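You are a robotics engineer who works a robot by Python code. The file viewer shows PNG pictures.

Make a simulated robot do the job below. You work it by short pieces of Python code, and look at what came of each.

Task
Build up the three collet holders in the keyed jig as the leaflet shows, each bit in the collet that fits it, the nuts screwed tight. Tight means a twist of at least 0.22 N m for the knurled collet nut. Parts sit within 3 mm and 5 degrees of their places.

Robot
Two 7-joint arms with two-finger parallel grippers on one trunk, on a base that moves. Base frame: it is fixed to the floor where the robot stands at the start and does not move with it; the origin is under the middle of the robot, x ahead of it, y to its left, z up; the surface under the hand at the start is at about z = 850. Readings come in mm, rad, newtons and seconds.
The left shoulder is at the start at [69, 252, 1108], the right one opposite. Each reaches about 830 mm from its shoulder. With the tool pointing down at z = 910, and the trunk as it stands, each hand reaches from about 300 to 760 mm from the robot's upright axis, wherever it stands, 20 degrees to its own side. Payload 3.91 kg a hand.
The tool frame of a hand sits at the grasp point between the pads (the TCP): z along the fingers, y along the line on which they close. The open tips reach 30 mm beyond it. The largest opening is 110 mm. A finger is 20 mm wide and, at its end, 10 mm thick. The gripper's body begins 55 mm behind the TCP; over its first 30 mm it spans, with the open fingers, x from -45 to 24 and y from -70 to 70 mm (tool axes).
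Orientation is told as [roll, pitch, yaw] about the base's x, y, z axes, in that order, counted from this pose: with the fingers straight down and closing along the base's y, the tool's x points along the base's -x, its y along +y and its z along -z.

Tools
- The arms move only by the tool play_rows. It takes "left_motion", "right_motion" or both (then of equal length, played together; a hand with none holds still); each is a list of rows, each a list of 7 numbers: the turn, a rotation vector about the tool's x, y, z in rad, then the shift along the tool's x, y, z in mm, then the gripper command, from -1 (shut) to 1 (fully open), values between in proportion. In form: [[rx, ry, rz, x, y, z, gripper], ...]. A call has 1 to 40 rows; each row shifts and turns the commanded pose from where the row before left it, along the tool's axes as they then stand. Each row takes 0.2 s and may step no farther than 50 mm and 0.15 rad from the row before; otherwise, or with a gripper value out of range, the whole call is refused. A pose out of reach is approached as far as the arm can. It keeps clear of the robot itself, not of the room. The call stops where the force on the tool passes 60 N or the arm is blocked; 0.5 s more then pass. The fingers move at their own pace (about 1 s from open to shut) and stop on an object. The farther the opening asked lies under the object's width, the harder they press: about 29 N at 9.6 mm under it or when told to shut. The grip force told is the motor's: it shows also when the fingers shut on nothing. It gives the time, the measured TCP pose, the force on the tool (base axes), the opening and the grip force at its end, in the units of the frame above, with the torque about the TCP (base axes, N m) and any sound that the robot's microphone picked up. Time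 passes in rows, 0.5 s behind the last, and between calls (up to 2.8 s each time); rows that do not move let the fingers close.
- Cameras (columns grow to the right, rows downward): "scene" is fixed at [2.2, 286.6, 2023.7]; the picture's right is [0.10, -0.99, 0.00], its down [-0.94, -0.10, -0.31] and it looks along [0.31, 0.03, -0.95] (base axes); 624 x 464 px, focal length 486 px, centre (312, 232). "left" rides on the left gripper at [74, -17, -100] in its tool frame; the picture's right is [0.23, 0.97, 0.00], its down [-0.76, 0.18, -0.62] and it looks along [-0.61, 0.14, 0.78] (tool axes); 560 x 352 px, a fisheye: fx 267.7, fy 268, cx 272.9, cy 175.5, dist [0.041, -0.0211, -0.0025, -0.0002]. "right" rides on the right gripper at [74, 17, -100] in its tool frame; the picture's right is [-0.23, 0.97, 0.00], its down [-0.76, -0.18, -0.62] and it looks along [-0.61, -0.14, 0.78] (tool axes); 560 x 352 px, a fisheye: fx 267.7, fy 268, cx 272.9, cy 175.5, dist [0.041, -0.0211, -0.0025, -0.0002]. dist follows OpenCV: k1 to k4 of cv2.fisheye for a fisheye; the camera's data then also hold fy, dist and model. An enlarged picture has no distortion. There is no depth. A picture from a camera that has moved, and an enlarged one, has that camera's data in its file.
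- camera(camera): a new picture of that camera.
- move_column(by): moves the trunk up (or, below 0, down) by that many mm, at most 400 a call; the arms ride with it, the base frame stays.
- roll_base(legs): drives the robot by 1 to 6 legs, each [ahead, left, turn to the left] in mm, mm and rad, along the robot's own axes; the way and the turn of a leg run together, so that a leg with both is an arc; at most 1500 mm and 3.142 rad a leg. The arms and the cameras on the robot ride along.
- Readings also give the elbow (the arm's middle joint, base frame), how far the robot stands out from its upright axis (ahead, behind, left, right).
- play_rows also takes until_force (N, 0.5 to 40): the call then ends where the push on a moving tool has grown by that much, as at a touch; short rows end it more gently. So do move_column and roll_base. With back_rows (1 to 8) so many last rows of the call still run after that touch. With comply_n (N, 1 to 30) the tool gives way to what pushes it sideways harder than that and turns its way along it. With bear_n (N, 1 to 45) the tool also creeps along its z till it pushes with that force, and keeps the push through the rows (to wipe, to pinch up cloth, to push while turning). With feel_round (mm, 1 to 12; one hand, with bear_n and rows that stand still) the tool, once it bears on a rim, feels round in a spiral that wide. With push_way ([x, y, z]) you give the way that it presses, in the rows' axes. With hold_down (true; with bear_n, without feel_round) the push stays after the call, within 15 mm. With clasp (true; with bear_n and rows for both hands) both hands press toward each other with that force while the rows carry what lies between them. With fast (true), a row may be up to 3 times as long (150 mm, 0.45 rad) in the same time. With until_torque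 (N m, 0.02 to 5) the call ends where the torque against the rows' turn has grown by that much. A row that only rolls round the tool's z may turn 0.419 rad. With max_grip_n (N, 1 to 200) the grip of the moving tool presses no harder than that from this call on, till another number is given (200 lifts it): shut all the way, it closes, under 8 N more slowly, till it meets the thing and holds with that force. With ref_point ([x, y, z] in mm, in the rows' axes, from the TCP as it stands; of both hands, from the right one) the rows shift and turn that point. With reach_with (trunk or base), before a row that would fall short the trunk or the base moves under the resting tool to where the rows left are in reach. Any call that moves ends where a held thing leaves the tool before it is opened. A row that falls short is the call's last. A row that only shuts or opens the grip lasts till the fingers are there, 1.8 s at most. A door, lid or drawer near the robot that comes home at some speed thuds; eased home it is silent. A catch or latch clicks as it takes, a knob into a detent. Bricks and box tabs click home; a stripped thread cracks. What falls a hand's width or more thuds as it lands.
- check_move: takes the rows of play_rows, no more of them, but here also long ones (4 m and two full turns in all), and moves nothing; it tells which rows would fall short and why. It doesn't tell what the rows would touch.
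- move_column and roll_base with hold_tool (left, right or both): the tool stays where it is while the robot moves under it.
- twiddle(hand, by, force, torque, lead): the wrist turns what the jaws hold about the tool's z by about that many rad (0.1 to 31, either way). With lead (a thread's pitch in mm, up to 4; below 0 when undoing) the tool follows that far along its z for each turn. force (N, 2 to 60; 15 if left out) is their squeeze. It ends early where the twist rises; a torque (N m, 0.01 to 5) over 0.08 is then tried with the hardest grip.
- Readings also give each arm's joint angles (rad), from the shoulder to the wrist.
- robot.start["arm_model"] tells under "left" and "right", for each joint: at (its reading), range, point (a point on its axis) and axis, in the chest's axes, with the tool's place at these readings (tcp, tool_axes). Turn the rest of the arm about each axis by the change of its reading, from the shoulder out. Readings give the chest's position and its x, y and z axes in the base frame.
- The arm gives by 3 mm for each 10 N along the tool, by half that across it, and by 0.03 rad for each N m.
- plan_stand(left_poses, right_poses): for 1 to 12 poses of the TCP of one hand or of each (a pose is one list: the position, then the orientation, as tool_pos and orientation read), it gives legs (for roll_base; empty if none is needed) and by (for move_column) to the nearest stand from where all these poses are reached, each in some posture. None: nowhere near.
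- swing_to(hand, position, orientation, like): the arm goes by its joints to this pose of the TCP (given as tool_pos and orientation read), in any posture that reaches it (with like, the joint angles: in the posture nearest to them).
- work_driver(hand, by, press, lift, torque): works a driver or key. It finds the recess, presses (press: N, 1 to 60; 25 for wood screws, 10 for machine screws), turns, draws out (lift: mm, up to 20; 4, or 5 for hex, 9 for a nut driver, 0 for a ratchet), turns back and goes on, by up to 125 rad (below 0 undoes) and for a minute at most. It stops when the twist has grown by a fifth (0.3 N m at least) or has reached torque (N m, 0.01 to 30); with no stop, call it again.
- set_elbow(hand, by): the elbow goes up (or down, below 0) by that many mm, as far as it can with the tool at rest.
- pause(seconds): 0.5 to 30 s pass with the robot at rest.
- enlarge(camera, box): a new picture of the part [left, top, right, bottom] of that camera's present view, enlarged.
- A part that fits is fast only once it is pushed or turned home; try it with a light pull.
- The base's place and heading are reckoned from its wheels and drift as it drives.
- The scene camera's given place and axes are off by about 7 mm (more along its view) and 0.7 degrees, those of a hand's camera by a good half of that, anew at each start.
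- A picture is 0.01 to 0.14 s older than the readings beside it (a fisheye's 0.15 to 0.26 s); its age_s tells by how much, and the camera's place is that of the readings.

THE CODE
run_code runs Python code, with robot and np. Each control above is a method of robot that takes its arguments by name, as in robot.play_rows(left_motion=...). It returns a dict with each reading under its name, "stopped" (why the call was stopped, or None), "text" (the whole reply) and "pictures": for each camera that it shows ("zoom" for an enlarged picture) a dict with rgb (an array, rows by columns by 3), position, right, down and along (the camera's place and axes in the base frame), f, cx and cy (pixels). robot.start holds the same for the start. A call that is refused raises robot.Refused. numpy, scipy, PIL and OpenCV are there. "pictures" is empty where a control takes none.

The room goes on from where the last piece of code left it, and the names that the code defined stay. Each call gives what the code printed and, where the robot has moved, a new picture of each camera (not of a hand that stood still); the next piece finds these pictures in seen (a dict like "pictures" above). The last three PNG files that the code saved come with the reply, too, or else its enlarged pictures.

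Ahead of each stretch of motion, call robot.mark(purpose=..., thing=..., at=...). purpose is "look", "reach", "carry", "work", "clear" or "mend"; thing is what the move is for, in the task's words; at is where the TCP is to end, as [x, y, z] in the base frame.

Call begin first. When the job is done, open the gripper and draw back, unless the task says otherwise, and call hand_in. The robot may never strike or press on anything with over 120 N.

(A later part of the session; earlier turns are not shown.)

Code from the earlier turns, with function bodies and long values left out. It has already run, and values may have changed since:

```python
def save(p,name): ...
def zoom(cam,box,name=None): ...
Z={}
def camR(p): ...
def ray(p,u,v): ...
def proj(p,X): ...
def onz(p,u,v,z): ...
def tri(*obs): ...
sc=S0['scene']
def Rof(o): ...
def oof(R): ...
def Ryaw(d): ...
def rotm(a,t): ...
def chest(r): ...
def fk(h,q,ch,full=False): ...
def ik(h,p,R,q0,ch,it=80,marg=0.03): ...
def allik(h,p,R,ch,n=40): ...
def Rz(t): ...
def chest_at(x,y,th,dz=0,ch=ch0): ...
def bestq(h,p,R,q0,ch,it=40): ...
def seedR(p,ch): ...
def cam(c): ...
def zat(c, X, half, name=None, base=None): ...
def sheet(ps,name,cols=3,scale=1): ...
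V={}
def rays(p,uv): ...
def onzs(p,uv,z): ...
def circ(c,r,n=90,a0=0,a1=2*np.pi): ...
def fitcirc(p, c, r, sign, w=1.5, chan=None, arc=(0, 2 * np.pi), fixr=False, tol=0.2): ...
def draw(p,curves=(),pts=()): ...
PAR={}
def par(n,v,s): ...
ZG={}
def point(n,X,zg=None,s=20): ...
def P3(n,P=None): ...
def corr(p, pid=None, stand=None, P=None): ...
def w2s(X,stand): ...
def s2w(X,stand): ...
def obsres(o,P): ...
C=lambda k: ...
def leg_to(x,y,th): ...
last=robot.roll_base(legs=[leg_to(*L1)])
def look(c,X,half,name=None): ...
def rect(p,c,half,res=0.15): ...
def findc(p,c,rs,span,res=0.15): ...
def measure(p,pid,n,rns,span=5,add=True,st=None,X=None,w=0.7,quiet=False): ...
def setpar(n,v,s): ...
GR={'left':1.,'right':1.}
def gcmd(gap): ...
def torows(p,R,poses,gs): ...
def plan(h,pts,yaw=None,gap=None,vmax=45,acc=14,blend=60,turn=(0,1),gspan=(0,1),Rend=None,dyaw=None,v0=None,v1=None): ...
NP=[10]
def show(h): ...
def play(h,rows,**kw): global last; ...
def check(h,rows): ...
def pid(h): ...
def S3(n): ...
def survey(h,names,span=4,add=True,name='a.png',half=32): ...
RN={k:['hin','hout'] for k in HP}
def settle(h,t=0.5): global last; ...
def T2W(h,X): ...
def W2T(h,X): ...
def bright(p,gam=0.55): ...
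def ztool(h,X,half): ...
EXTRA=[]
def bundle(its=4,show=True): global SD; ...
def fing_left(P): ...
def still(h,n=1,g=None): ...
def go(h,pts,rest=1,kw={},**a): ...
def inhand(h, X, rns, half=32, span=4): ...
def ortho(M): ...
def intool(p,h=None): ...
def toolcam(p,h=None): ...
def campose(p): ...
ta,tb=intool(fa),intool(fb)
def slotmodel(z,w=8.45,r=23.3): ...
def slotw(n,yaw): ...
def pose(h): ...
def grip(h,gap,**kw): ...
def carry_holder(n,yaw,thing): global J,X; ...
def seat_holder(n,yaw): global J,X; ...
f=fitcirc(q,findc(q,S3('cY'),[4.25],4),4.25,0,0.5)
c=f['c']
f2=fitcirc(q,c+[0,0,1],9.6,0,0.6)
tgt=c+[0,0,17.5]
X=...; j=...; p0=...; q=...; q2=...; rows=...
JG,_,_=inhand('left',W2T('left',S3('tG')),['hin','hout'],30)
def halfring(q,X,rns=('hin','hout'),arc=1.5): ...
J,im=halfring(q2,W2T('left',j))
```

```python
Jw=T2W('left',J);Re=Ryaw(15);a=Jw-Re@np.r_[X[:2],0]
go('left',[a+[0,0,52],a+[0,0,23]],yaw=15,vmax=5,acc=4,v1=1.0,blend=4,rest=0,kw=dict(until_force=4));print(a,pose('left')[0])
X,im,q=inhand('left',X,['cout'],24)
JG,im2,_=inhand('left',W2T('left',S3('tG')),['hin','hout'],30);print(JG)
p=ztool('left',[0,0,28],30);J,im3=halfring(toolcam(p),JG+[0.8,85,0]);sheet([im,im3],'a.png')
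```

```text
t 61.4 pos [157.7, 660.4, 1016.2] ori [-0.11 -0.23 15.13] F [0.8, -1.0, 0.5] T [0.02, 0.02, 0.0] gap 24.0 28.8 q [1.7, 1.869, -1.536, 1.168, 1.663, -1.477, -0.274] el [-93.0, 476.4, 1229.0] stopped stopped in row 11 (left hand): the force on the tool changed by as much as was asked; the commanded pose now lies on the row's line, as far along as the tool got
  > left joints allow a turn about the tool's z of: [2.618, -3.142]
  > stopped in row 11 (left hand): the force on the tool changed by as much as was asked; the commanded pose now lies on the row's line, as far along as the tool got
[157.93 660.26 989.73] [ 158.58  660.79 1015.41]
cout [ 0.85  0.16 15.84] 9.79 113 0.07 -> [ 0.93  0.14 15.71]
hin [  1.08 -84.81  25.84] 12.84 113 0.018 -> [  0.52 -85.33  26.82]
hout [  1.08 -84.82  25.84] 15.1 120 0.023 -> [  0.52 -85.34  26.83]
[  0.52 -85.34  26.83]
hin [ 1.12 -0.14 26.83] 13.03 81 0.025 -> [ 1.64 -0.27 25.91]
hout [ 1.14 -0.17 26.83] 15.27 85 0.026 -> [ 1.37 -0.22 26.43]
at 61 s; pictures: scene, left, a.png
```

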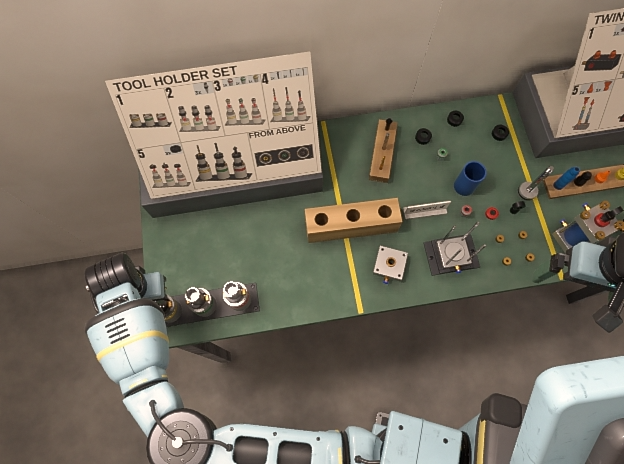

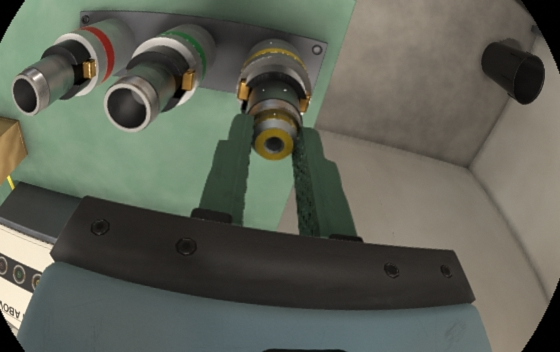

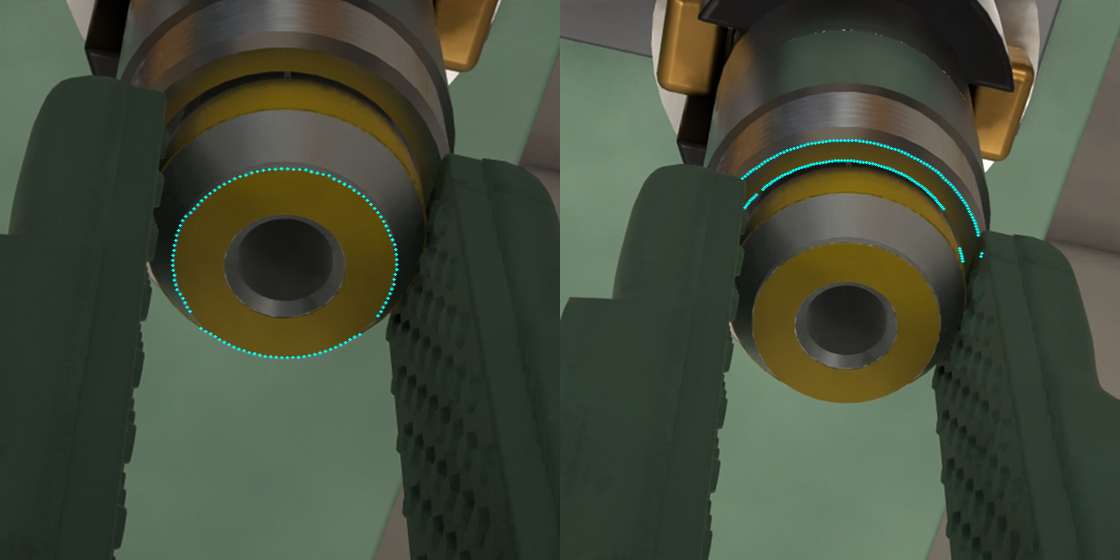

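```python
robot.mark(purpose='clear',thing='yellow collet',at=(S3('tY')+[0,0,100]).round(1).tolist())
grip('left',46)
X,im,q=inhand('left',X+[0,0,4],['cout'],24)
p=ztool('left',[0,0,28],30);J,im3=halfring(toolcam(p),J);print(J-X);sheet([im,im3],'a.png')
V['s_rods']=look('scene',[470,-50,900],150,'b.png')
V['2r_rods']=look('right',[460,-50,900],170,'c.png')
for k,uv in[('n1',(226,177)),('n2',(218,175)),('n3',(203,163))]:
    print(k,onz(corr(V['s2_'+k]),uv[0]/0.8,uv[1]/0.8+10,872))
s=dict(sc);s['cam']='scene';s=corr(s)
print('foot',onz(s,225,358,0),onz(s,570,298,0),'edge',onz(s,149,350,852),onz(s,290,329,852),onz(s,540,285,852))
```

```text
t 61.9 pos [157.7, 660.4, 1016.2] ori [-0.11 -0.23 15.13] F [0.5, -0.8, -1.0] T [0.01, 0.02, -0.01] gap 46.2 0.0 q [1.7, 1.871, -1.536, 1.169, 1.663, -1.477, -0.274] el [-93.0, 476.4, 1229.0] stopped None
  > left joints allow a turn about the tool's z of: [2.618, -3.142]
cout [ 0.2   0.73 19.71] 9.87 115 0.064 -> [ 0.87  0.56 18.59]
hin [ 1.35 -0.08 26.17] 13.03 90 0.035 -> [ 1.87 -0.21 25.24]
hout [ 1.44 -0.15 26.17] 15.19 115 0.02 -> [ 1.28 -0.11 26.45]
[ 0.7  -0.72  7.26]
n1 [698.54  62.13 872.  ]
n2 [764.13 -24.46 872.  ]
n3 [ 731.28 -146.82  872.  ]
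foot [105.29 669.5    0.  ] [ 499.8 -740.1    0. ] edge [ 60.57 693.   852.  ] [144.81 363.57 852.  ] [ 316.14 -240.1   852.  ]
at 62 s; pictures: scene, left, a.png, b.png, c.png
```

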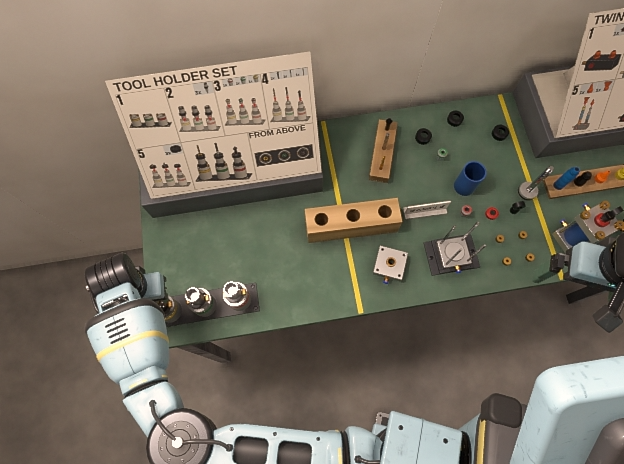

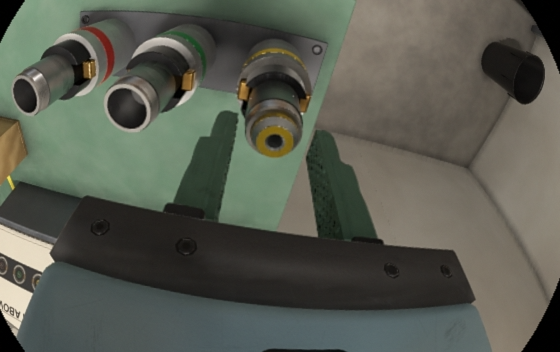

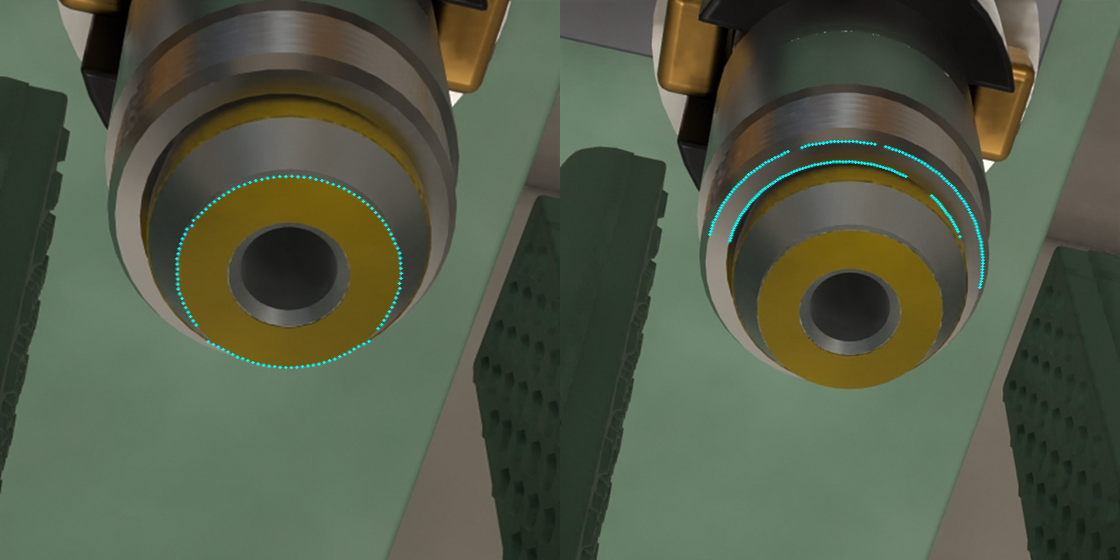

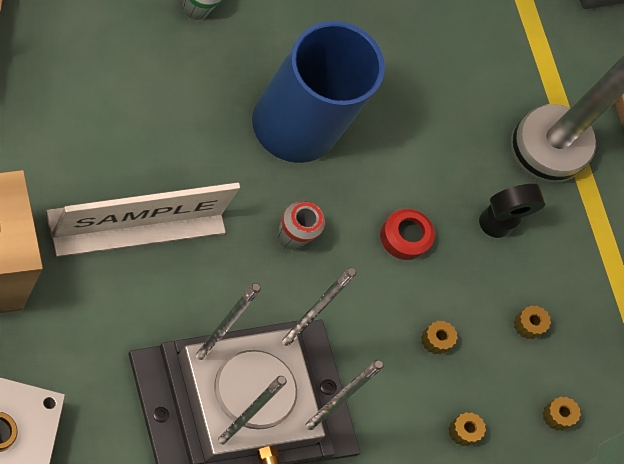

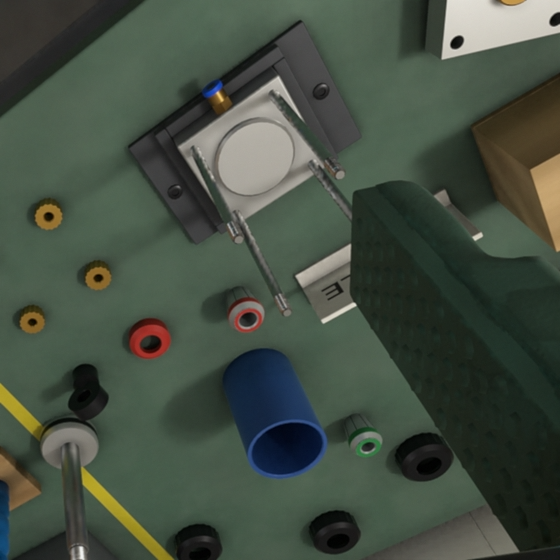

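```python
A=corr(V['s_rods']);B=corr(V['2r_rods'],None,1);Cq=corr(Z['r_rods'],'0r',0);Pq=corr(Z['r_parts'],'0r',0)
print('rod far right',tri((A,351,272),(B,286,313),(Cq,340,438)))
print('rod near right',tri((A,378,364),(B,238,239),(Cq,264,339)))
print('rod near left',tri((A,282,380),(B,339,173),(Cq,366,273)))
print('rod far left',tri((A,256,287),(Cq,433,387)))
print('blue top',tri((A,338,62),(B,287,449),(Pq,234,346)))
print('sign',tri((A,239,184),(B,325,321),(Pq,288,192)),tri((A,64,208),(Pq,475,107)),onz(A,226,233,854))
print('red ring',tri((A,412,229),(B,150,343),(Pq,98,193)))
print('clevis',onz(A,496,224,853),'piston',onz(A,555,140,870),tri((A,560,135),(B,70,447)))
print('nuts',tri((corr(V['s2_n1']),284,232),(Pq,445,389),(B,428,465)),tri((corr(V['s2_n2']),273,231),(Pq,348,466),(B,336,541)),tri((corr(V['s2_n3']),255,212),(Pq,188,461),(B,198,552)))
sb=corr(Z['s_bits']);rb=corr(Z['r_bits'],'0r',0)
print('drill hole',tri((sb,102,381),(rb,276,153)),'tip',tri((sb,120,312),(rb,340,272)))
print('reamer hole',tri((sb,121,261),(rb,261,295)),'tip',tri((sb,143,177),(rb,328,440)))
print('csk hole',tri((sb,138,143),(rb,249,418)),'tip',tri((sb,153,85),(rb,288,517)))
R2=(-30,232,np.radians(48));b0=last['robot x, y, heading'];Dm=Rz(b0[2]-R2[2])
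pk=Dm@(np.array([-57,714,1100.])-[R2[0],R2[1],0])+[b0[0],b0[1],0];Rk=Dm@Rof([0,np.radians(-35),np.radians(-30)]);print(pk,np.degrees(oof(Rk)),Rk[:,2])
p0=pose('left')[0];rows=plan('left',[np.r_[p0[:2],1120],pk],Rend=Rk,gap=110,blend=[(75,120)],turn=(0.1,1),gspan=(0.12,0.35),v0=10);check('left',rows)
print(bestq('left',pk,Rk,last['left_joint angles'],chest(last),15))
```

```text
rod far right (array([ 403.81,  -39.34, 1007.63]), array([0.28, 0.1 , 0.38]))
rod near right (array([ 351.23,  -53.66, 1008.36]), array([0.63, 0.32, 0.34]))
rod near left (array([ 336.4 ,   -1.27, 1008.05]), array([1.25, 0.54, 0.86]))
rod far left (array([ 387.69,   13.72, 1012.4 ]), array([0.42, 0.42]))
blue top (array([564.93, -52.12, 942.07]), array([0.84, 0.73, 0.18]))
sign (array([494.19,  -2.83, 905.28]), array([0.98, 1.35, 0.38])) (array([470.46, 102.38, 900.61]), array([0.24, 0.24])) [482.8   -8.66 854.  ]
red ring (array([ 491.93, -122.44,  864.48]), array([1.24, 0.74, 0.65]))
clevis [ 506.93 -180.39  853.  ] piston [ 561.53 -212.7   870.  ] (array([ 565.86, -215.73,  866.47]), array([1.84, 1.84]))
nuts (array([698.78,  61.86, 869.9 ]), array([0.84, 0.6 , 0.68])) (array([764.8 , -24.86, 869.97]), array([0.26, 0.18, 0.26])) (array([ 734.15, -148.32,  866.6 ]), array([0.98, 0.53, 1.  ]))
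drill hole (array([578.45, 173.85, 885.17]), array([0.25, 0.25])) tip (array([579.8 , 174.31, 947.24]), array([0.23, 0.23]))
reamer hole (array([638.42, 168.91, 884.35]), array([0.21, 0.21])) tip (array([638.93, 169.25, 956.67]), array([0.1, 0.1]))
csk hole (array([699.63, 164.54, 882.77]), array([0.15, 0.15])) tip (array([698.68, 164.48, 933.5 ]), array([0.5, 0.5]))
[ 236.69  181.7  1100.  ] [  0.   -35.   -87.74] [ 0.02 -0.57 -0.82]
23 rows: every row is in reach
(array([ 1.92,  1.64, -1.5 ,  2.2 ,  2.09, -1.25, -0.85]), np.float64(0.31609972507706807), array([ -14.42,  472.74, 1220.79]))
at 62 s; pictures: scene
```

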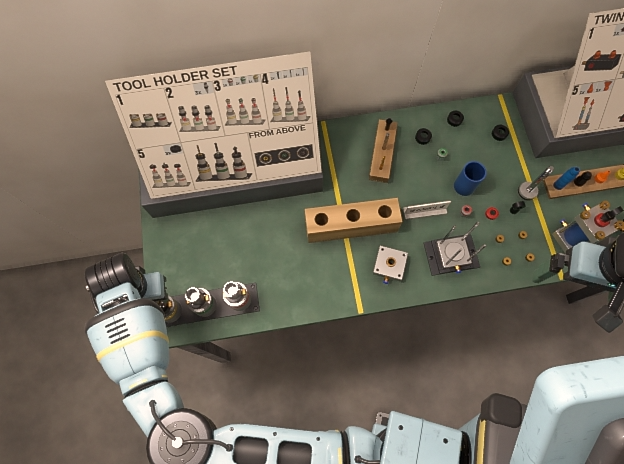

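```python
robot.mark(purpose='clear',thing='yellow collet',at=pk.round(1).tolist())
play('left',rows)
if not last['stopped']:
    robot.mark(purpose='reach',thing='green collet',at=[640,13,905])
    last=robot.roll_base(legs=[leg_to(*R2)]);NP[0]+=1;print(last['text'])
    ST=2;par('stand2',PAR['stand1'],[8,8,0.02]);settle('right')
    survey('right',['tR','tG','jR','jG'],span=14,add=False,name='a.png')
    survey('left',['tR','tG'],span=14,add=False,name='b.png')
```

```text
t 66.9 pos [234.9, 180.5, 1098.7] ori [  0.17 -34.72 -87.89] F [0.4, 0.7, -1.1] T [-0.01, 0.02, -0.02] gap 110.1 0.0 q [1.894, 1.637, -1.477, 2.206, 2.084, -1.25, -0.84] el [-15.6, 472.7, 1220.7] stopped None
  > left joints allow a turn about the tool's z of: [2.094, -3.84]
time: 70.1
left_tool_pos: [-56.1, 712.2, 1099.3]
left_orientation: [0.001, -0.606, -0.52]
left_wrist_force: [-0.1, 0.1, -1.0]
left_torque: [0.0, 0.01, 0.03]
left_finger_gap: 110.1
left_finger_force: 0.0
left_joint angles: [1.894, 1.639, -1.477, 2.204, 2.086, -1.251, -0.845]
left_elbow: [-437.0, 652.5, 1219.0]
right_tool_pos: [177.1, 534.6, 1283.9]
right_orientation: [-0.001, -0.004, 0.845]
right_wrist_force: [-0.2, -0.4, 0.0]
right_torque: [0.02, 0.0, -0.01]
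right_finger_gap: 109.8
right_finger_force: 0.1
right_joint angles: [2.178, 0.009, -1.138, 1.494, -1.26, 2.011, -1.518]
right_elbow: [374.7, 343.6, 1334.1]
trunk travel left (down, up): [-473.0, 42.0]
robot x, y, heading: [-27.3, 235.2, 0.838]
stands out: [429.0, 280.0, 652.0, 318.0]
chest position: [-17.5, 244.3, 1224.0]
chest axes: [[0.6371, 0.7156, -0.2863], [-0.7468, 0.6651, 0.0004], [0.1907, 0.2136, 0.9581]]
t 70.6 pos [177.0, 535.1, 1283.4] ori [-0.06 -0.23 48.41] F [0.8, -0.1, 0.1] T [0.0, 0.0, 0.02] gap 109.8 0.1 q [2.178, 0.01, -1.138, 1.494, -1.26, 2.011, -1.518] el [374.7, 343.6, 1334.1] stopped None
33r tR  | [-6.97  2.07] r12.97 n103 0.031 | [-6.97  2.1 ] r15.26 n118 0.023
33r tG  | [-7.95  1.84] r12.91 n92 0.022 | [-7.97  1.84] r15.28 n120 0.022
33r jR  | [-5.86  1.82] r28.08 n106 0.049
33r jG  | [-6.6  -0.09] r16.49 n44 0.089 | [-7.1   1.53] r28.08 n95 0.041
33l tR  | [-7.28  4.52] r12.93 n108 0.089 | [-7.25  4.56] r15.26 n87 0.101
33l tG  | [-7.86  3.98] r12.93 n116 0.071 | [-7.87  4.  ] r15.23 n101 0.075
at 71 s; pictures: scene, right, left, a.png, b.png
```

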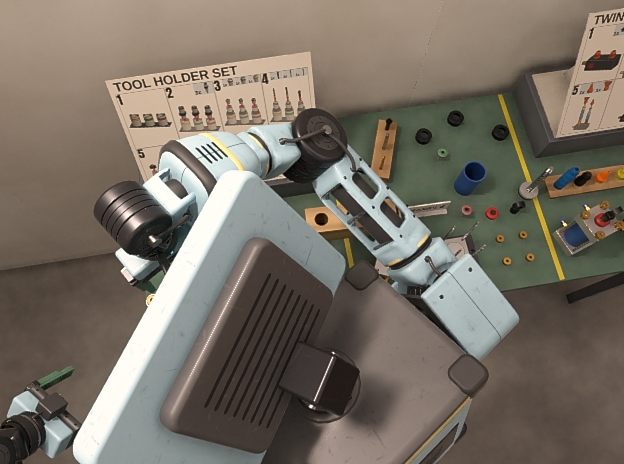

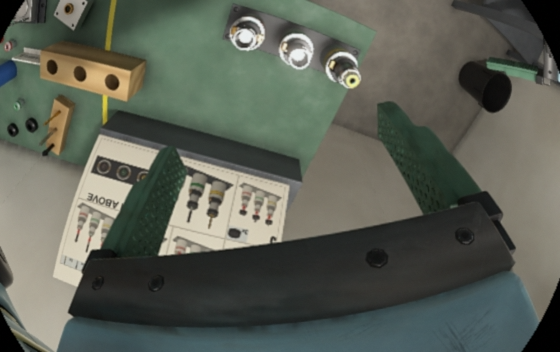

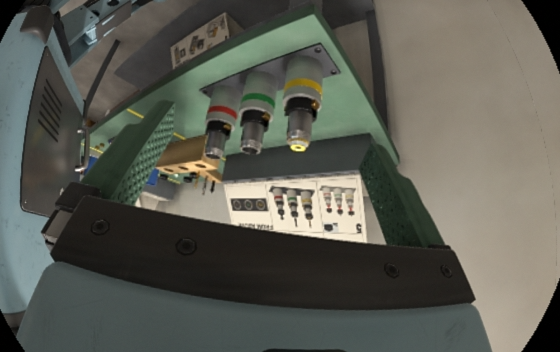

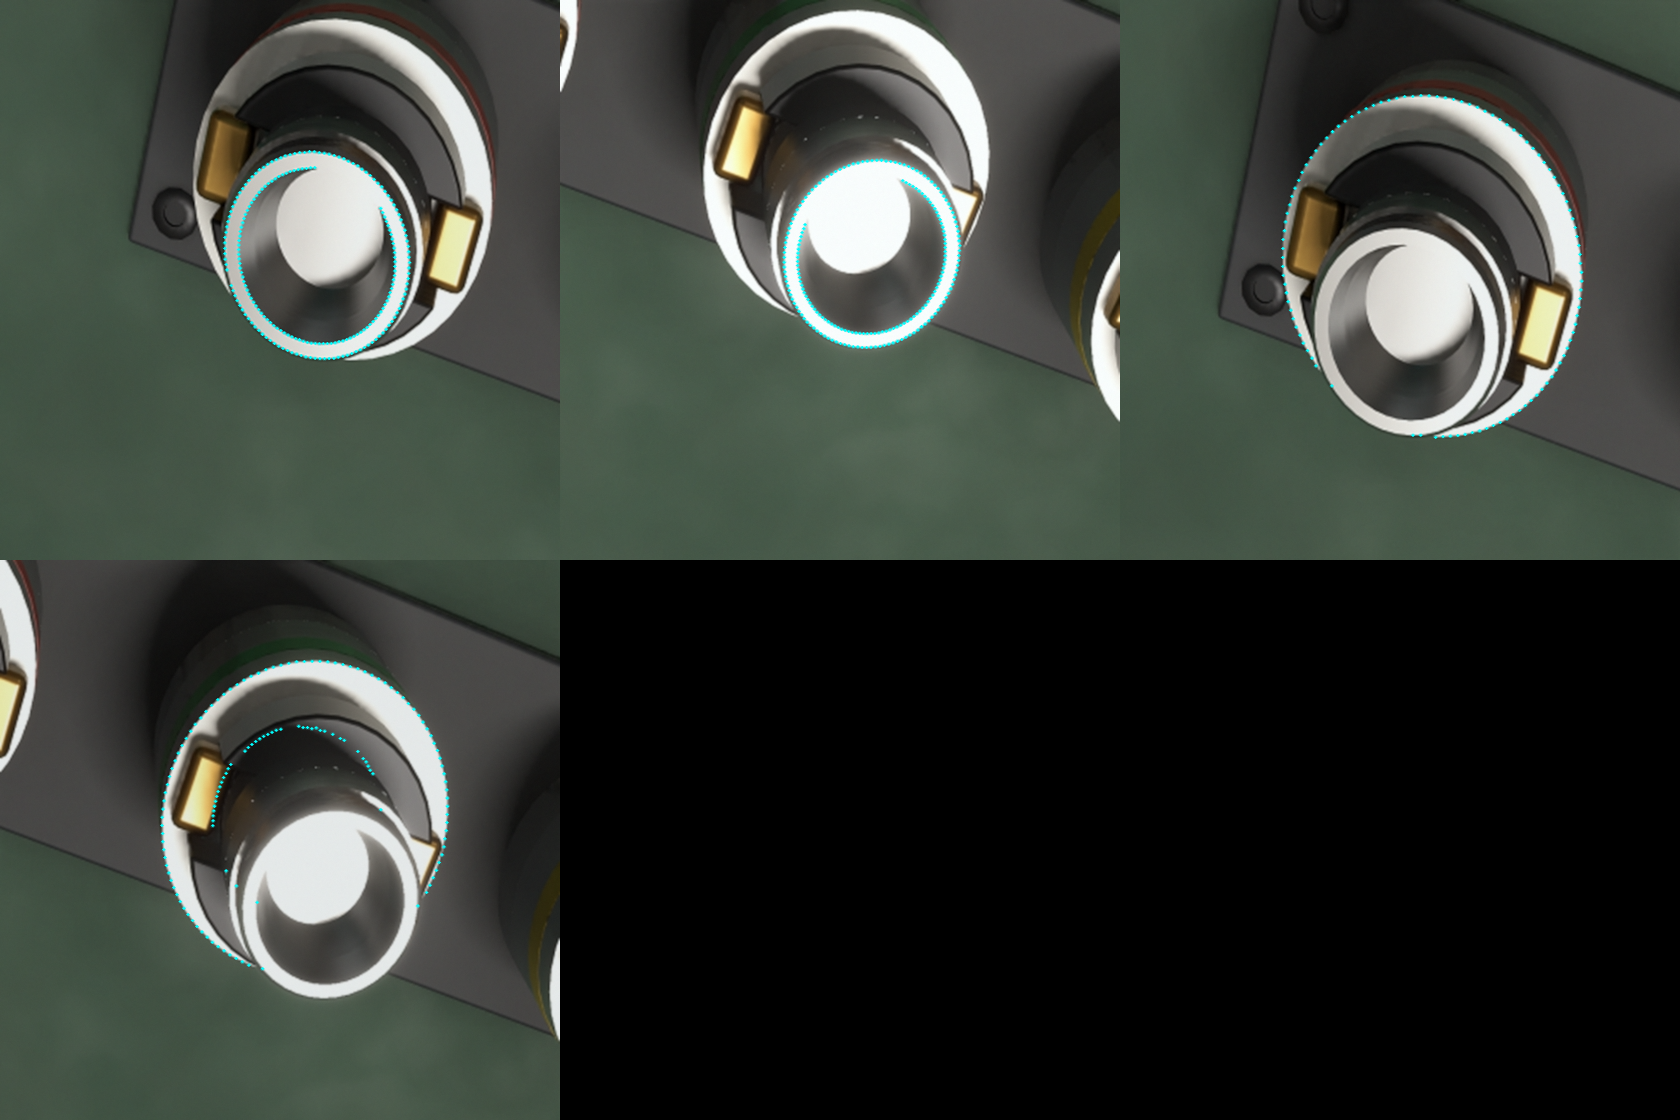

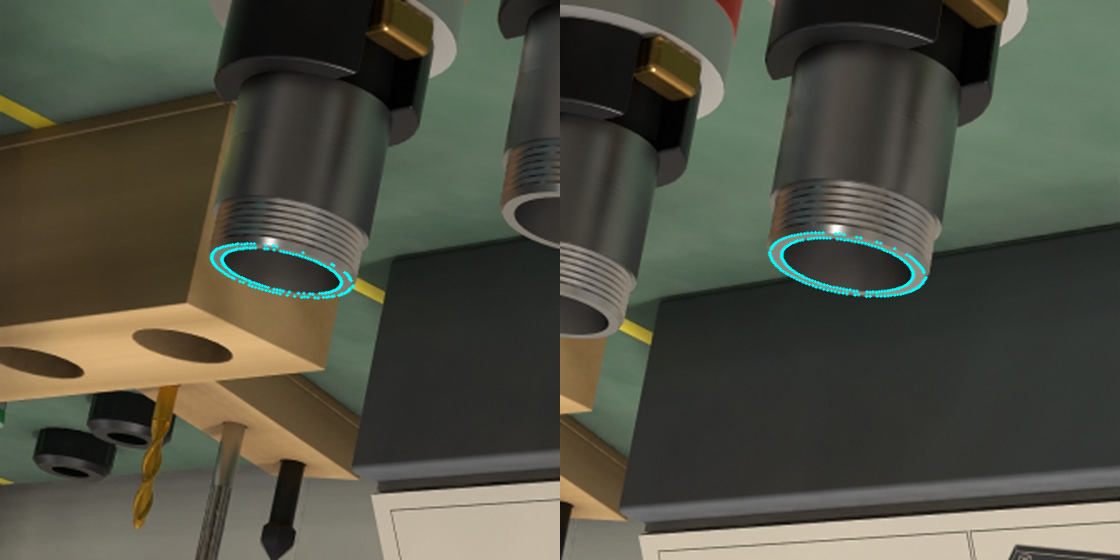

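```python
RN['jG']=RN['jY']=['jout']
survey('right',['tR','tG','jR','jG','jY'],span=14,name=None);survey('left',['tR','tG'],span=14,name=None);OBSID=pid('left');bundle(3)
survey('right',['cG'],span=10,add=False,name='b.png')
b=cam('right');b['cam']='right';b=corr(b,pid('right'),2)
print('leaflet top',tri((s,310,52),(b,53,277)),'bottom',tri((s,322,178),(b,97,134)),'stand corner',tri((s,327,179),(b,99,125)))
g=last['right_finger_gap']/2
fra=ztool('right',[0,-g,25],18);frb=ztool('right',[0,g,25],18);sheet([bright(fra),bright(frb)],'a.png')
```

```text
33r tR  | [-6.97  2.07] r12.96 n103 0.031 | [-6.97  2.1 ] r15.26 n118 0.023
33r tG  | [-7.95  1.84] r12.91 n92 0.023 | [-7.97  1.84] r15.28 n120 0.021
33r jR  | [-5.86  1.82] r28.08 n106 0.049
33r jG  | [-7.1   1.53] r28.08 n95 0.041
33r jY  | [-8.34  1.17] r28.05 n86 0.047
33l tR  | [-7.29  4.52] r12.91 n106 0.083 | [-7.25  4.54] r15.24 n84 0.097
33l tG  | [-7.86  3.97] r12.93 n116 0.074 | [-7.88  4.  ] r15.24 n102 0.077
bad [('33r', 'tR', 'hin', 5.7), ('33r', 'tR', 'hout', 6.2), ('33r', 'tG', 'hin', 6.4), ('33r', 'tG', 'hout', 6.7), ('33l', 'tR', 'hin', 20.3), ('33l', 'tR', 'hout', 18.9), ('33l', 'tG', 'hin', 18.5), ('33l', 'tG', 'hout', 18.4)] extra [1.35]
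cam_left [-0.54  1.54 -0.25 -1.94  0.81 -1.  ] [0.21 0.54 0.6  0.93 0.92 0.9 ]
cam_right [-1.13  0.59  3.77  1.86  5.31  1.11] [0.78 0.81 0.8  1.4  1.59 1.63]
cam_scene [  0.85  -2.9  -14.98   5.08  -8.44   0.28] [1.29 1.65 1.03 1.37 1.1  1.51]
stand1 [ 1.68 -1.73  0.7 ]
stand2 [  1.24  -2.72 -12.5 ]
{'r_hin': 12.93, 'r_hout': 15.21, 'r_jin': 16.63, 'r_jout': 28.03, 'r_cG': 5.13, 'r_cR': 6.18, 'r_cY': 4.23, 'r_cout': 9.78}
33r cG  | [0.67 0.03] r5.10 n105 0.113
leaflet top (array([ 664.99,  366.19, 1210.17]), array([0.05, 0.05])) bottom (array([500.01, 325.23, 969.57]), array([4.74, 4.74])) stand corner (array([514.14, 311.35, 930.12]), array([1.24, 1.24]))
at 71 s; pictures: b.png, a.png
```

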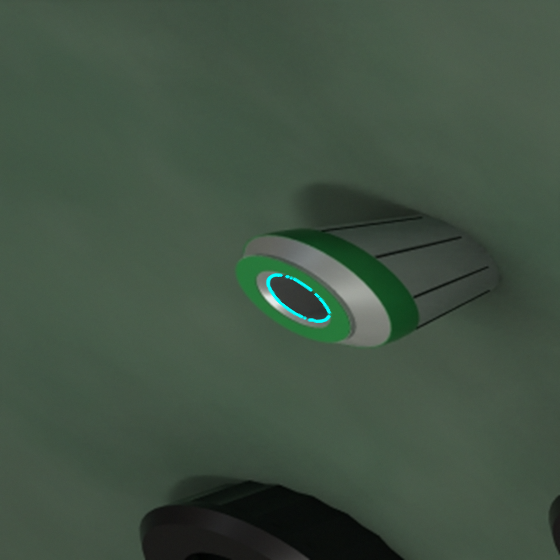

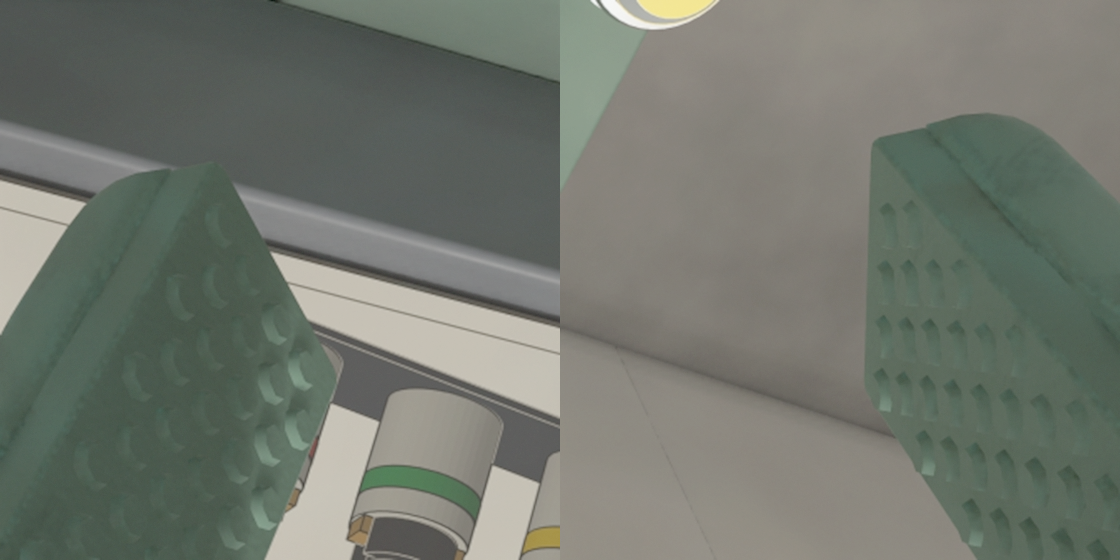

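```python
def obsres(o,P):
    p,pi,st,n,rn,E=o;q=corr(p,pi,st,P);c=P3(n,P);k=max(1,p['f']/(1600 if p['cam']!='scene' else 2900))
    if rn is None: return (proj(q,c)[0]-E[0])/(1.5*k)
    rho=lambda E:np.linalg.norm(onzs(q,E,c[2])[:,:2]-c[:2],axis=1)
    r0=rho(E);gr=np.hypot(rho(E+[.5,0])-r0,rho(E+[0,.5])-r0)*2
    return (r0-P['r_'+rn][0])/gr/(0.22*k*np.sqrt(len(E)))
tra,trb=intool(fra),intool(frb)
def fr(P,z=26.4):
    A,B=corr(tra,P=P),corr(trb,P=P);return onz(A,215,161,z),onz(A,338,369,z),onz(B,312,140,z),onz(B,305,388,z)
print(fr(PAR))
A,B=corr(ta),corr(tb);z=A['position'][2]+127.1;print('left',z,onz(A,293,154,z),onz(B,321,168,z),onz(B,225,392,z))
def fing_right(P):
    a,b,c,d=fr(P);return np.array([(a[1]+b[1]+c[1]+d[1])/4/0.2,(a[0]+b[0]+c[0]+d[0])/4/0.4,((c[1]+d[1]-a[1]-b[1])/2-111.5)/0.4,(a[0]+b[0]-c[0]-d[0])/2/0.3])
EXTRA.append((['cam_right'],fing_right));bundle(4);print(fr(PAR))
for k in ZG: print(k,P3(k),S3(k))
c=S3('cG');rows=plan('right',[[520,140,1120],np.r_[c[:2],1030],c+[0,0,50]],yaw=-110,gap=50,blend=[(100,60),(60,60)],turn=(0,0.9),gspan=(0.3,0.6),v1=7,dyaw=-1);check('right',rows)
```

```text
(array([  9.17, -55.71,  26.4 ]), array([ -9.6 , -55.14,  26.4 ]), array([ 9.13, 56.99, 26.4 ]), array([-10.25,  57.03,  26.4 ]))
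left 25.947286603491477 [ 10.04 -31.12  25.95] [10.07 31.43 25.95] [-9.48 31.47 25.95]
bad [] extra [1.09 1.04]
cam_left [-0.58  1.11  0.33 -1.86  0.89 -1.04] [0.21 0.39 0.41 0.99 0.88 0.87]
cam_right [-2.01  0.26  4.57  1.59  6.01  0.6 ] [0.32 0.38 0.46 1.41 1.56 1.26]
cam_scene [  1.25  -2.4  -14.57   5.28  -8.47  -0.01] [1.44 1.96 0.78 1.7  1.24 1.35]
stand1 [ 1.72 -2.16  0.93]
stand2 [  0.43  -2.78 -12.7 ]
{'r_hin': 12.93, 'r_hout': 15.22, 'r_jin': 16.63, 'r_jout': 28.04, 'r_cG': 5.13, 'r_cR': 6.18, 'r_cY': 4.23, 'r_cout': 9.78}
(array([  9.45, -56.07,  26.4 ]), array([ -9.19, -55.49,  26.4 ]), array([ 9.49, 55.88, 26.4 ]), array([-9.76, 55.94, 26.4 ]))
hL [405.05 313.61 991.11] [400.57 321.5  991.11]
hM [422.79 237.55 991.11] [419.28 245.68 991.11]
hR [440.53 161.47 991.11] [437.98 169.83 991.11]
jR [202.64 494.22 929.14] [195.88 499.53 929.14]
jG [179.99 576.23 929.14] [172.2  581.25 929.14]
jY [157.38 658.23 929.14] [148.54 662.96 929.14]
cY [226.46 251.68 886.73] [222.78 257.31 886.73]
cR [484.89 -49.86 886.73] [485.02 -40.92 886.73]
cG [641.87  13.73 886.73] [641.18  24.66 886.73]
tY [156.74 658.46 989.04] [147.91 663.18 989.04]
tG [180.56 576.27 989.04] [172.77 581.29 989.04]
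tR [202.34 494.37 989.04] [195.58 499.67 989.04]
27 rows: every row is in reach
at 71 s; pictures: scene
```

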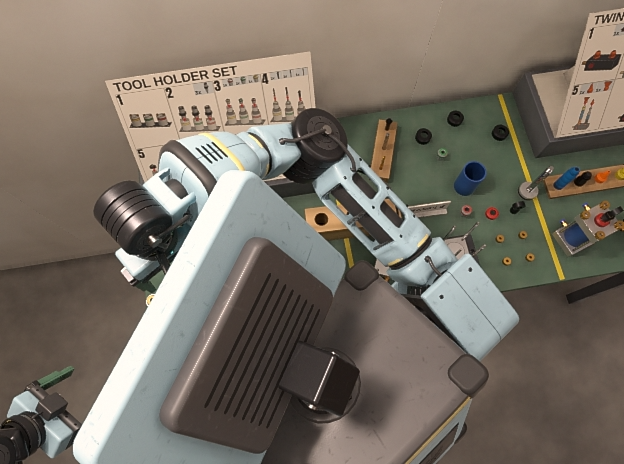

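```python
robot.mark(purpose='reach',thing='green collet',at=(c+[0,0,17]).round(1).tolist())
play('right',rows+still('right',1));print(c,pose('right')[0],fk('right',last['right_joint angles'],chest(last))[0])
survey('right',['cG'],half=24)
X,im,q=inhand('right',W2T('right',c+[0,0,1]),['cout'],24);print(T2W('right',X))
```

```text
t 76.7 pos [642.5, 26.6, 934.8] ori [  -0.11    0.11 -110.18] F [0.0, -0.3, 0.7] T [-0.02, 0.04, 0.01] gap 109.8 0.1 q [2.047, 1.787, -1.977, 1.682, -1.634, 1.344, -0.468] el [403.9, -156.2, 1196.7] stopped None
  > right joints allow a turn about the tool's z of: [3.491, -2.443]
[641.18  24.66 886.73] [642.93  25.55 934.46] [640.78  26.46 936.05]
34r cG  | [1.42 0.96] r5.18 n120 0.014
cout [-0.3  -0.23 46.73] 9.64 120 0.076 -> [-1.39 -0.45 48.89]
[641.98  24.62 885.57]
at 77 s; pictures: scene, right, a.png
```

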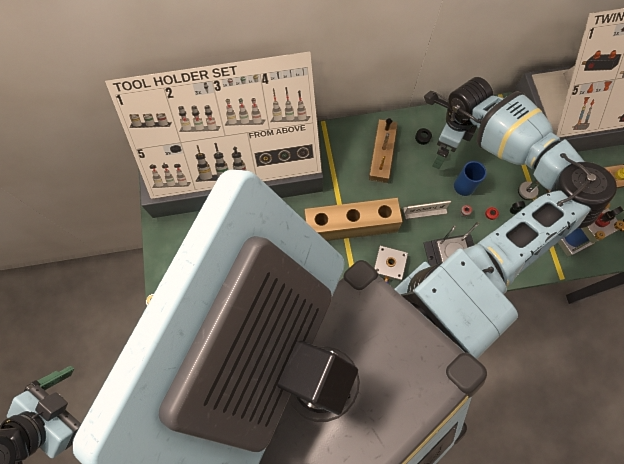

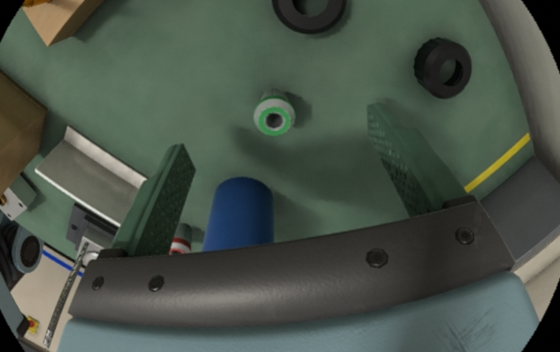

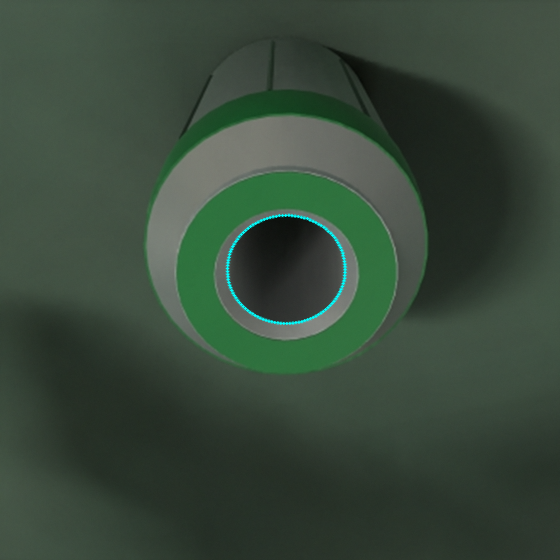

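```python
print(np.array(rows)[:,6],GR);print(last['text'])
point('n1',[699,62,870],'nut',3);point('n2',[765,-25,870],'nut',3);point('n3',[733,-148,870],'nut',3)
V['34r_n2']=look('right',S3('n2')-[0,0,8],30);V['34r_n1']=look('right',S3('n1')-[0,0,8],34);sheet([bright(V['34r_n2']),bright(V['34r_n1'])],'a.png',2,1.4)
```

```text
[ 1.    1.    1.    1.    1.    1.    1.    0.97  0.83  0.69  0.56  0.43  0.29  0.16  0.02 -0.09 -0.09 -0.09 -0.09 -0.09 -0.09 -0.09 -0.09 -0.09 -0.09 -0.09
 -0.09] {'left': 0.9999999999999999, 'right': 1.0}
time: 76.7
left_tool_pos: [-58.4, 713.6, 1099.5]
left_orientation: [0.001, -0.606, -0.52]
left_wrist_force: [0.6, 0.0, -0.5]
left_torque: [0.01, 0.02, -0.02]
left_finger_gap: 110.1
left_finger_force: 0.1
left_joint angles: [1.901, 1.641, -1.47, 2.206, 2.089, -1.257, -0.841]
left_elbow: [-437.0, 655.0, 1215.6]
right_tool_pos: [642.5, 26.6, 934.8]
right_orientation: [-0.002, 0.002, -1.923]
right_wrist_force: [0.0, -0.3, 0.7]
right_torque: [-0.02, 0.04, 0.01]
right_finger_gap: 109.8
right_finger_force: 0.1
right_joint angles: [2.047, 1.787, -1.977, 1.682, -1.634, 1.344, -0.468]
right_elbow: [403.9, -156.2, 1196.7]
right joints allow a turn about the tool's z of: [3.491, -2.443]
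trunk travel left (down, up): [-473.0, 42.0]
robot x, y, heading: [-27.3, 235.6, 0.838]
stands out: [409.0, 280.0, 653.0, 708.0]
chest position: [-18.3, 247.4, 1221.9]
chest axes: [[0.6357, 0.7143, -0.2926], [-0.747, 0.6648, 0.0], [0.1946, 0.2186, 0.9562]]
at 77 s; pictures: a.png
```

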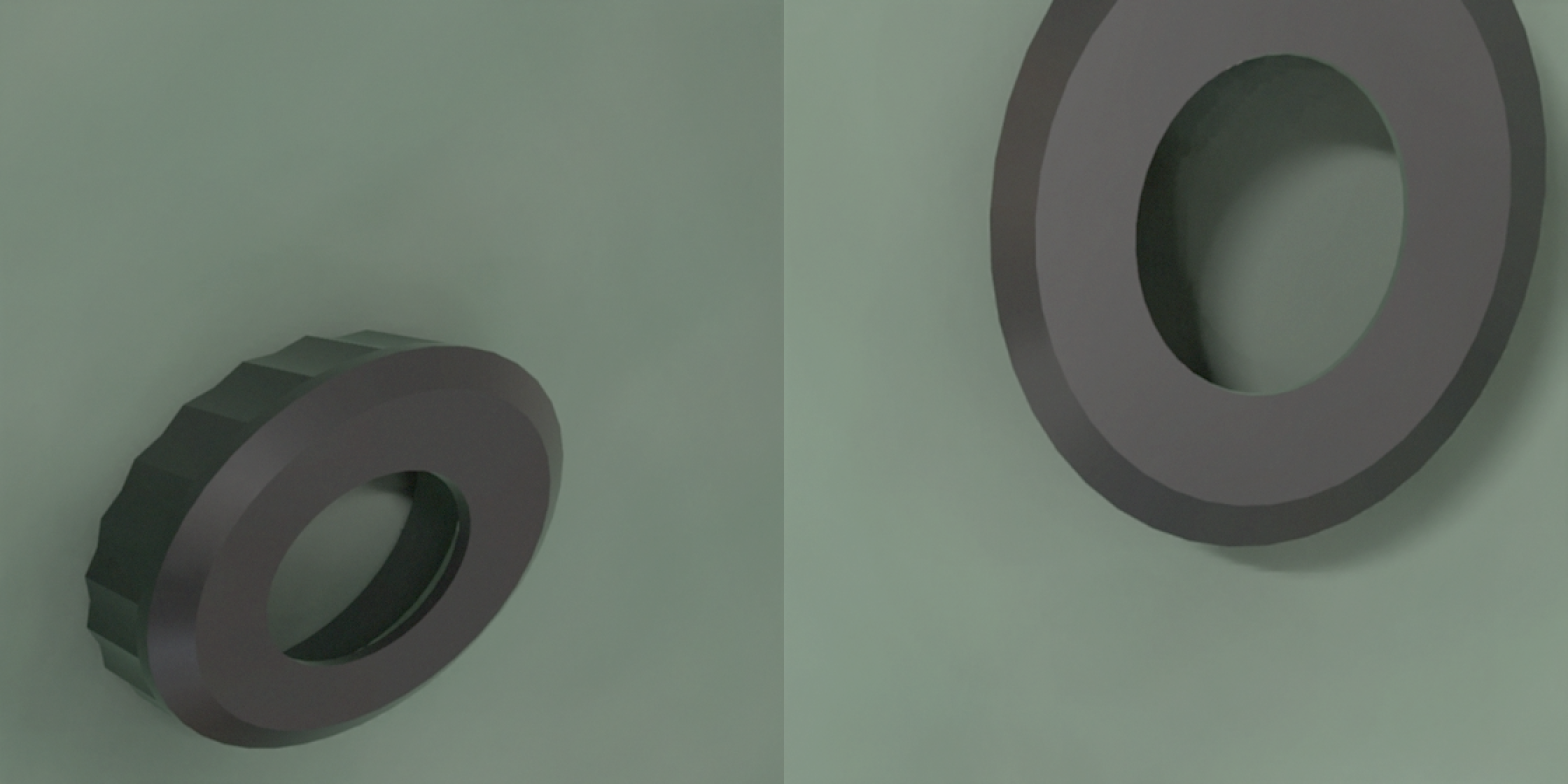

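```python
def hold(rows,n=1,g=None): return rows+[[0,0,0,0,0,0,rows[-1][6] if g is None else g]]*n
bundle(2,False)
def pick_collet(n,yaw,t,thing,yaw2=-115):
    global X,J
    q=corr(V[pid('right')+'_'+n]);r=PAR['r_'+n][0];f=fitcirc(q,findc(q,S3(n),[r],4),r,0,0.5);c=f['c'];print(c,S3(n),f['r'])
    tgt=c+[0,0,17]
    rows=plan('right',[tgt],yaw=yaw,vmax=8,acc=5,gap=44,gspan=(0,0.01))
    play('right',hold(hold(rows),1,-1));print(tgt,pose('right')[0])
    X,im,q=inhand('right',[0,0,17],[n],24);sheet([im],'b.png')
    if not 22<last['right_finger_gap']<27: return
    j=S3(t);p0=pose('right')[0];a=j-Ryaw(yaw2)@np.r_[X[:2],0]
    robot.mark(purpose='carry',thing=thing,at=(j+[0,0,27]).round(1).tolist())
    rows=plan('right',[np.r_[p0[:2],1110],np.r_[a[:2],1110],a+[0,0,62]],yaw=yaw2,blend=[(BL,80),(100,45)],turn=(0.25,0.9),v0=10,v1=6)
    if 'every row' in check('right',rows):
        play('right',hold(rows));print(a,pose('right')[0])
        X,im,q=inhand('right',X,[n],24)
        p=ztool('right',W2T('right',j),30);J,im2=halfring(toolcam(p),W2T('right',j))
        print(X,J);o=look('left',j+[0,0,20],45);sheet([im,im2,o['rgb'][::-1,::-1]],'a.png')
BL=120
pick_collet('cG',-110,'tG','green collet')
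```

```text
bad [('34r', 'cG', 'cG', 5.8)] extra [1.22 0.82]
[642.45  25.42 886.49] [642.4   25.4  886.49] 5.191769147844507
t 78.9 pos [641.2, 26.1, 905.4] ori [   0.     -0.34 -110.12] F [-0.3, -0.2, 1.3] T [0.03, 0.02, -0.01] gap 24.0 28.7 q [1.997, 1.754, -2.037, 1.655, -1.627, 1.237, -0.461] el [410.7, -152.0, 1198.8] stopped None
  > right joints allow a turn about the tool's z of: [3.316, -2.443]
[642.45  25.42 903.49] [642.03  25.73 904.96]
cG [ 0.24  0.16 17.  ] 5.13 112 0.066 -> [-0.47  0.02 18.13]
27 rows: every row is in reach
t 84.6 pos [172.8, 582.0, 1048.1] ori [   0.23    0.29 -114.53] F [-0.2, 0.5, -0.2] T [0.0, 0.02, 0.02] gap 24.0 29.1 q [2.059, 0.003, -1.716, 1.606, -1.384, 1.424, 1.278] el [383.1, 361.1, 1280.4] stopped None
  > right joints allow a turn about the tool's z of: [1.745, -4.189]
[173.12 581.87 988.94] [ 172.12  579.72 1046.72]
cG [-0.35  0.02 18.13] 5.17 106 0.063 -> [-0.48 -0.01 18.33]
hin [ 1.44  1.18 57.79] 12.63 78 0.019 -> [-0.25  0.87 61.5 ]
hout [ 1.42  1.18 57.79] 14.84 118 0.018 -> [-0.36  0.84 61.72]
[-0.48 -0.01 18.33] [-0.31  0.85 61.61]
at 85 s; pictures: scene, right, b.png, a.png
```

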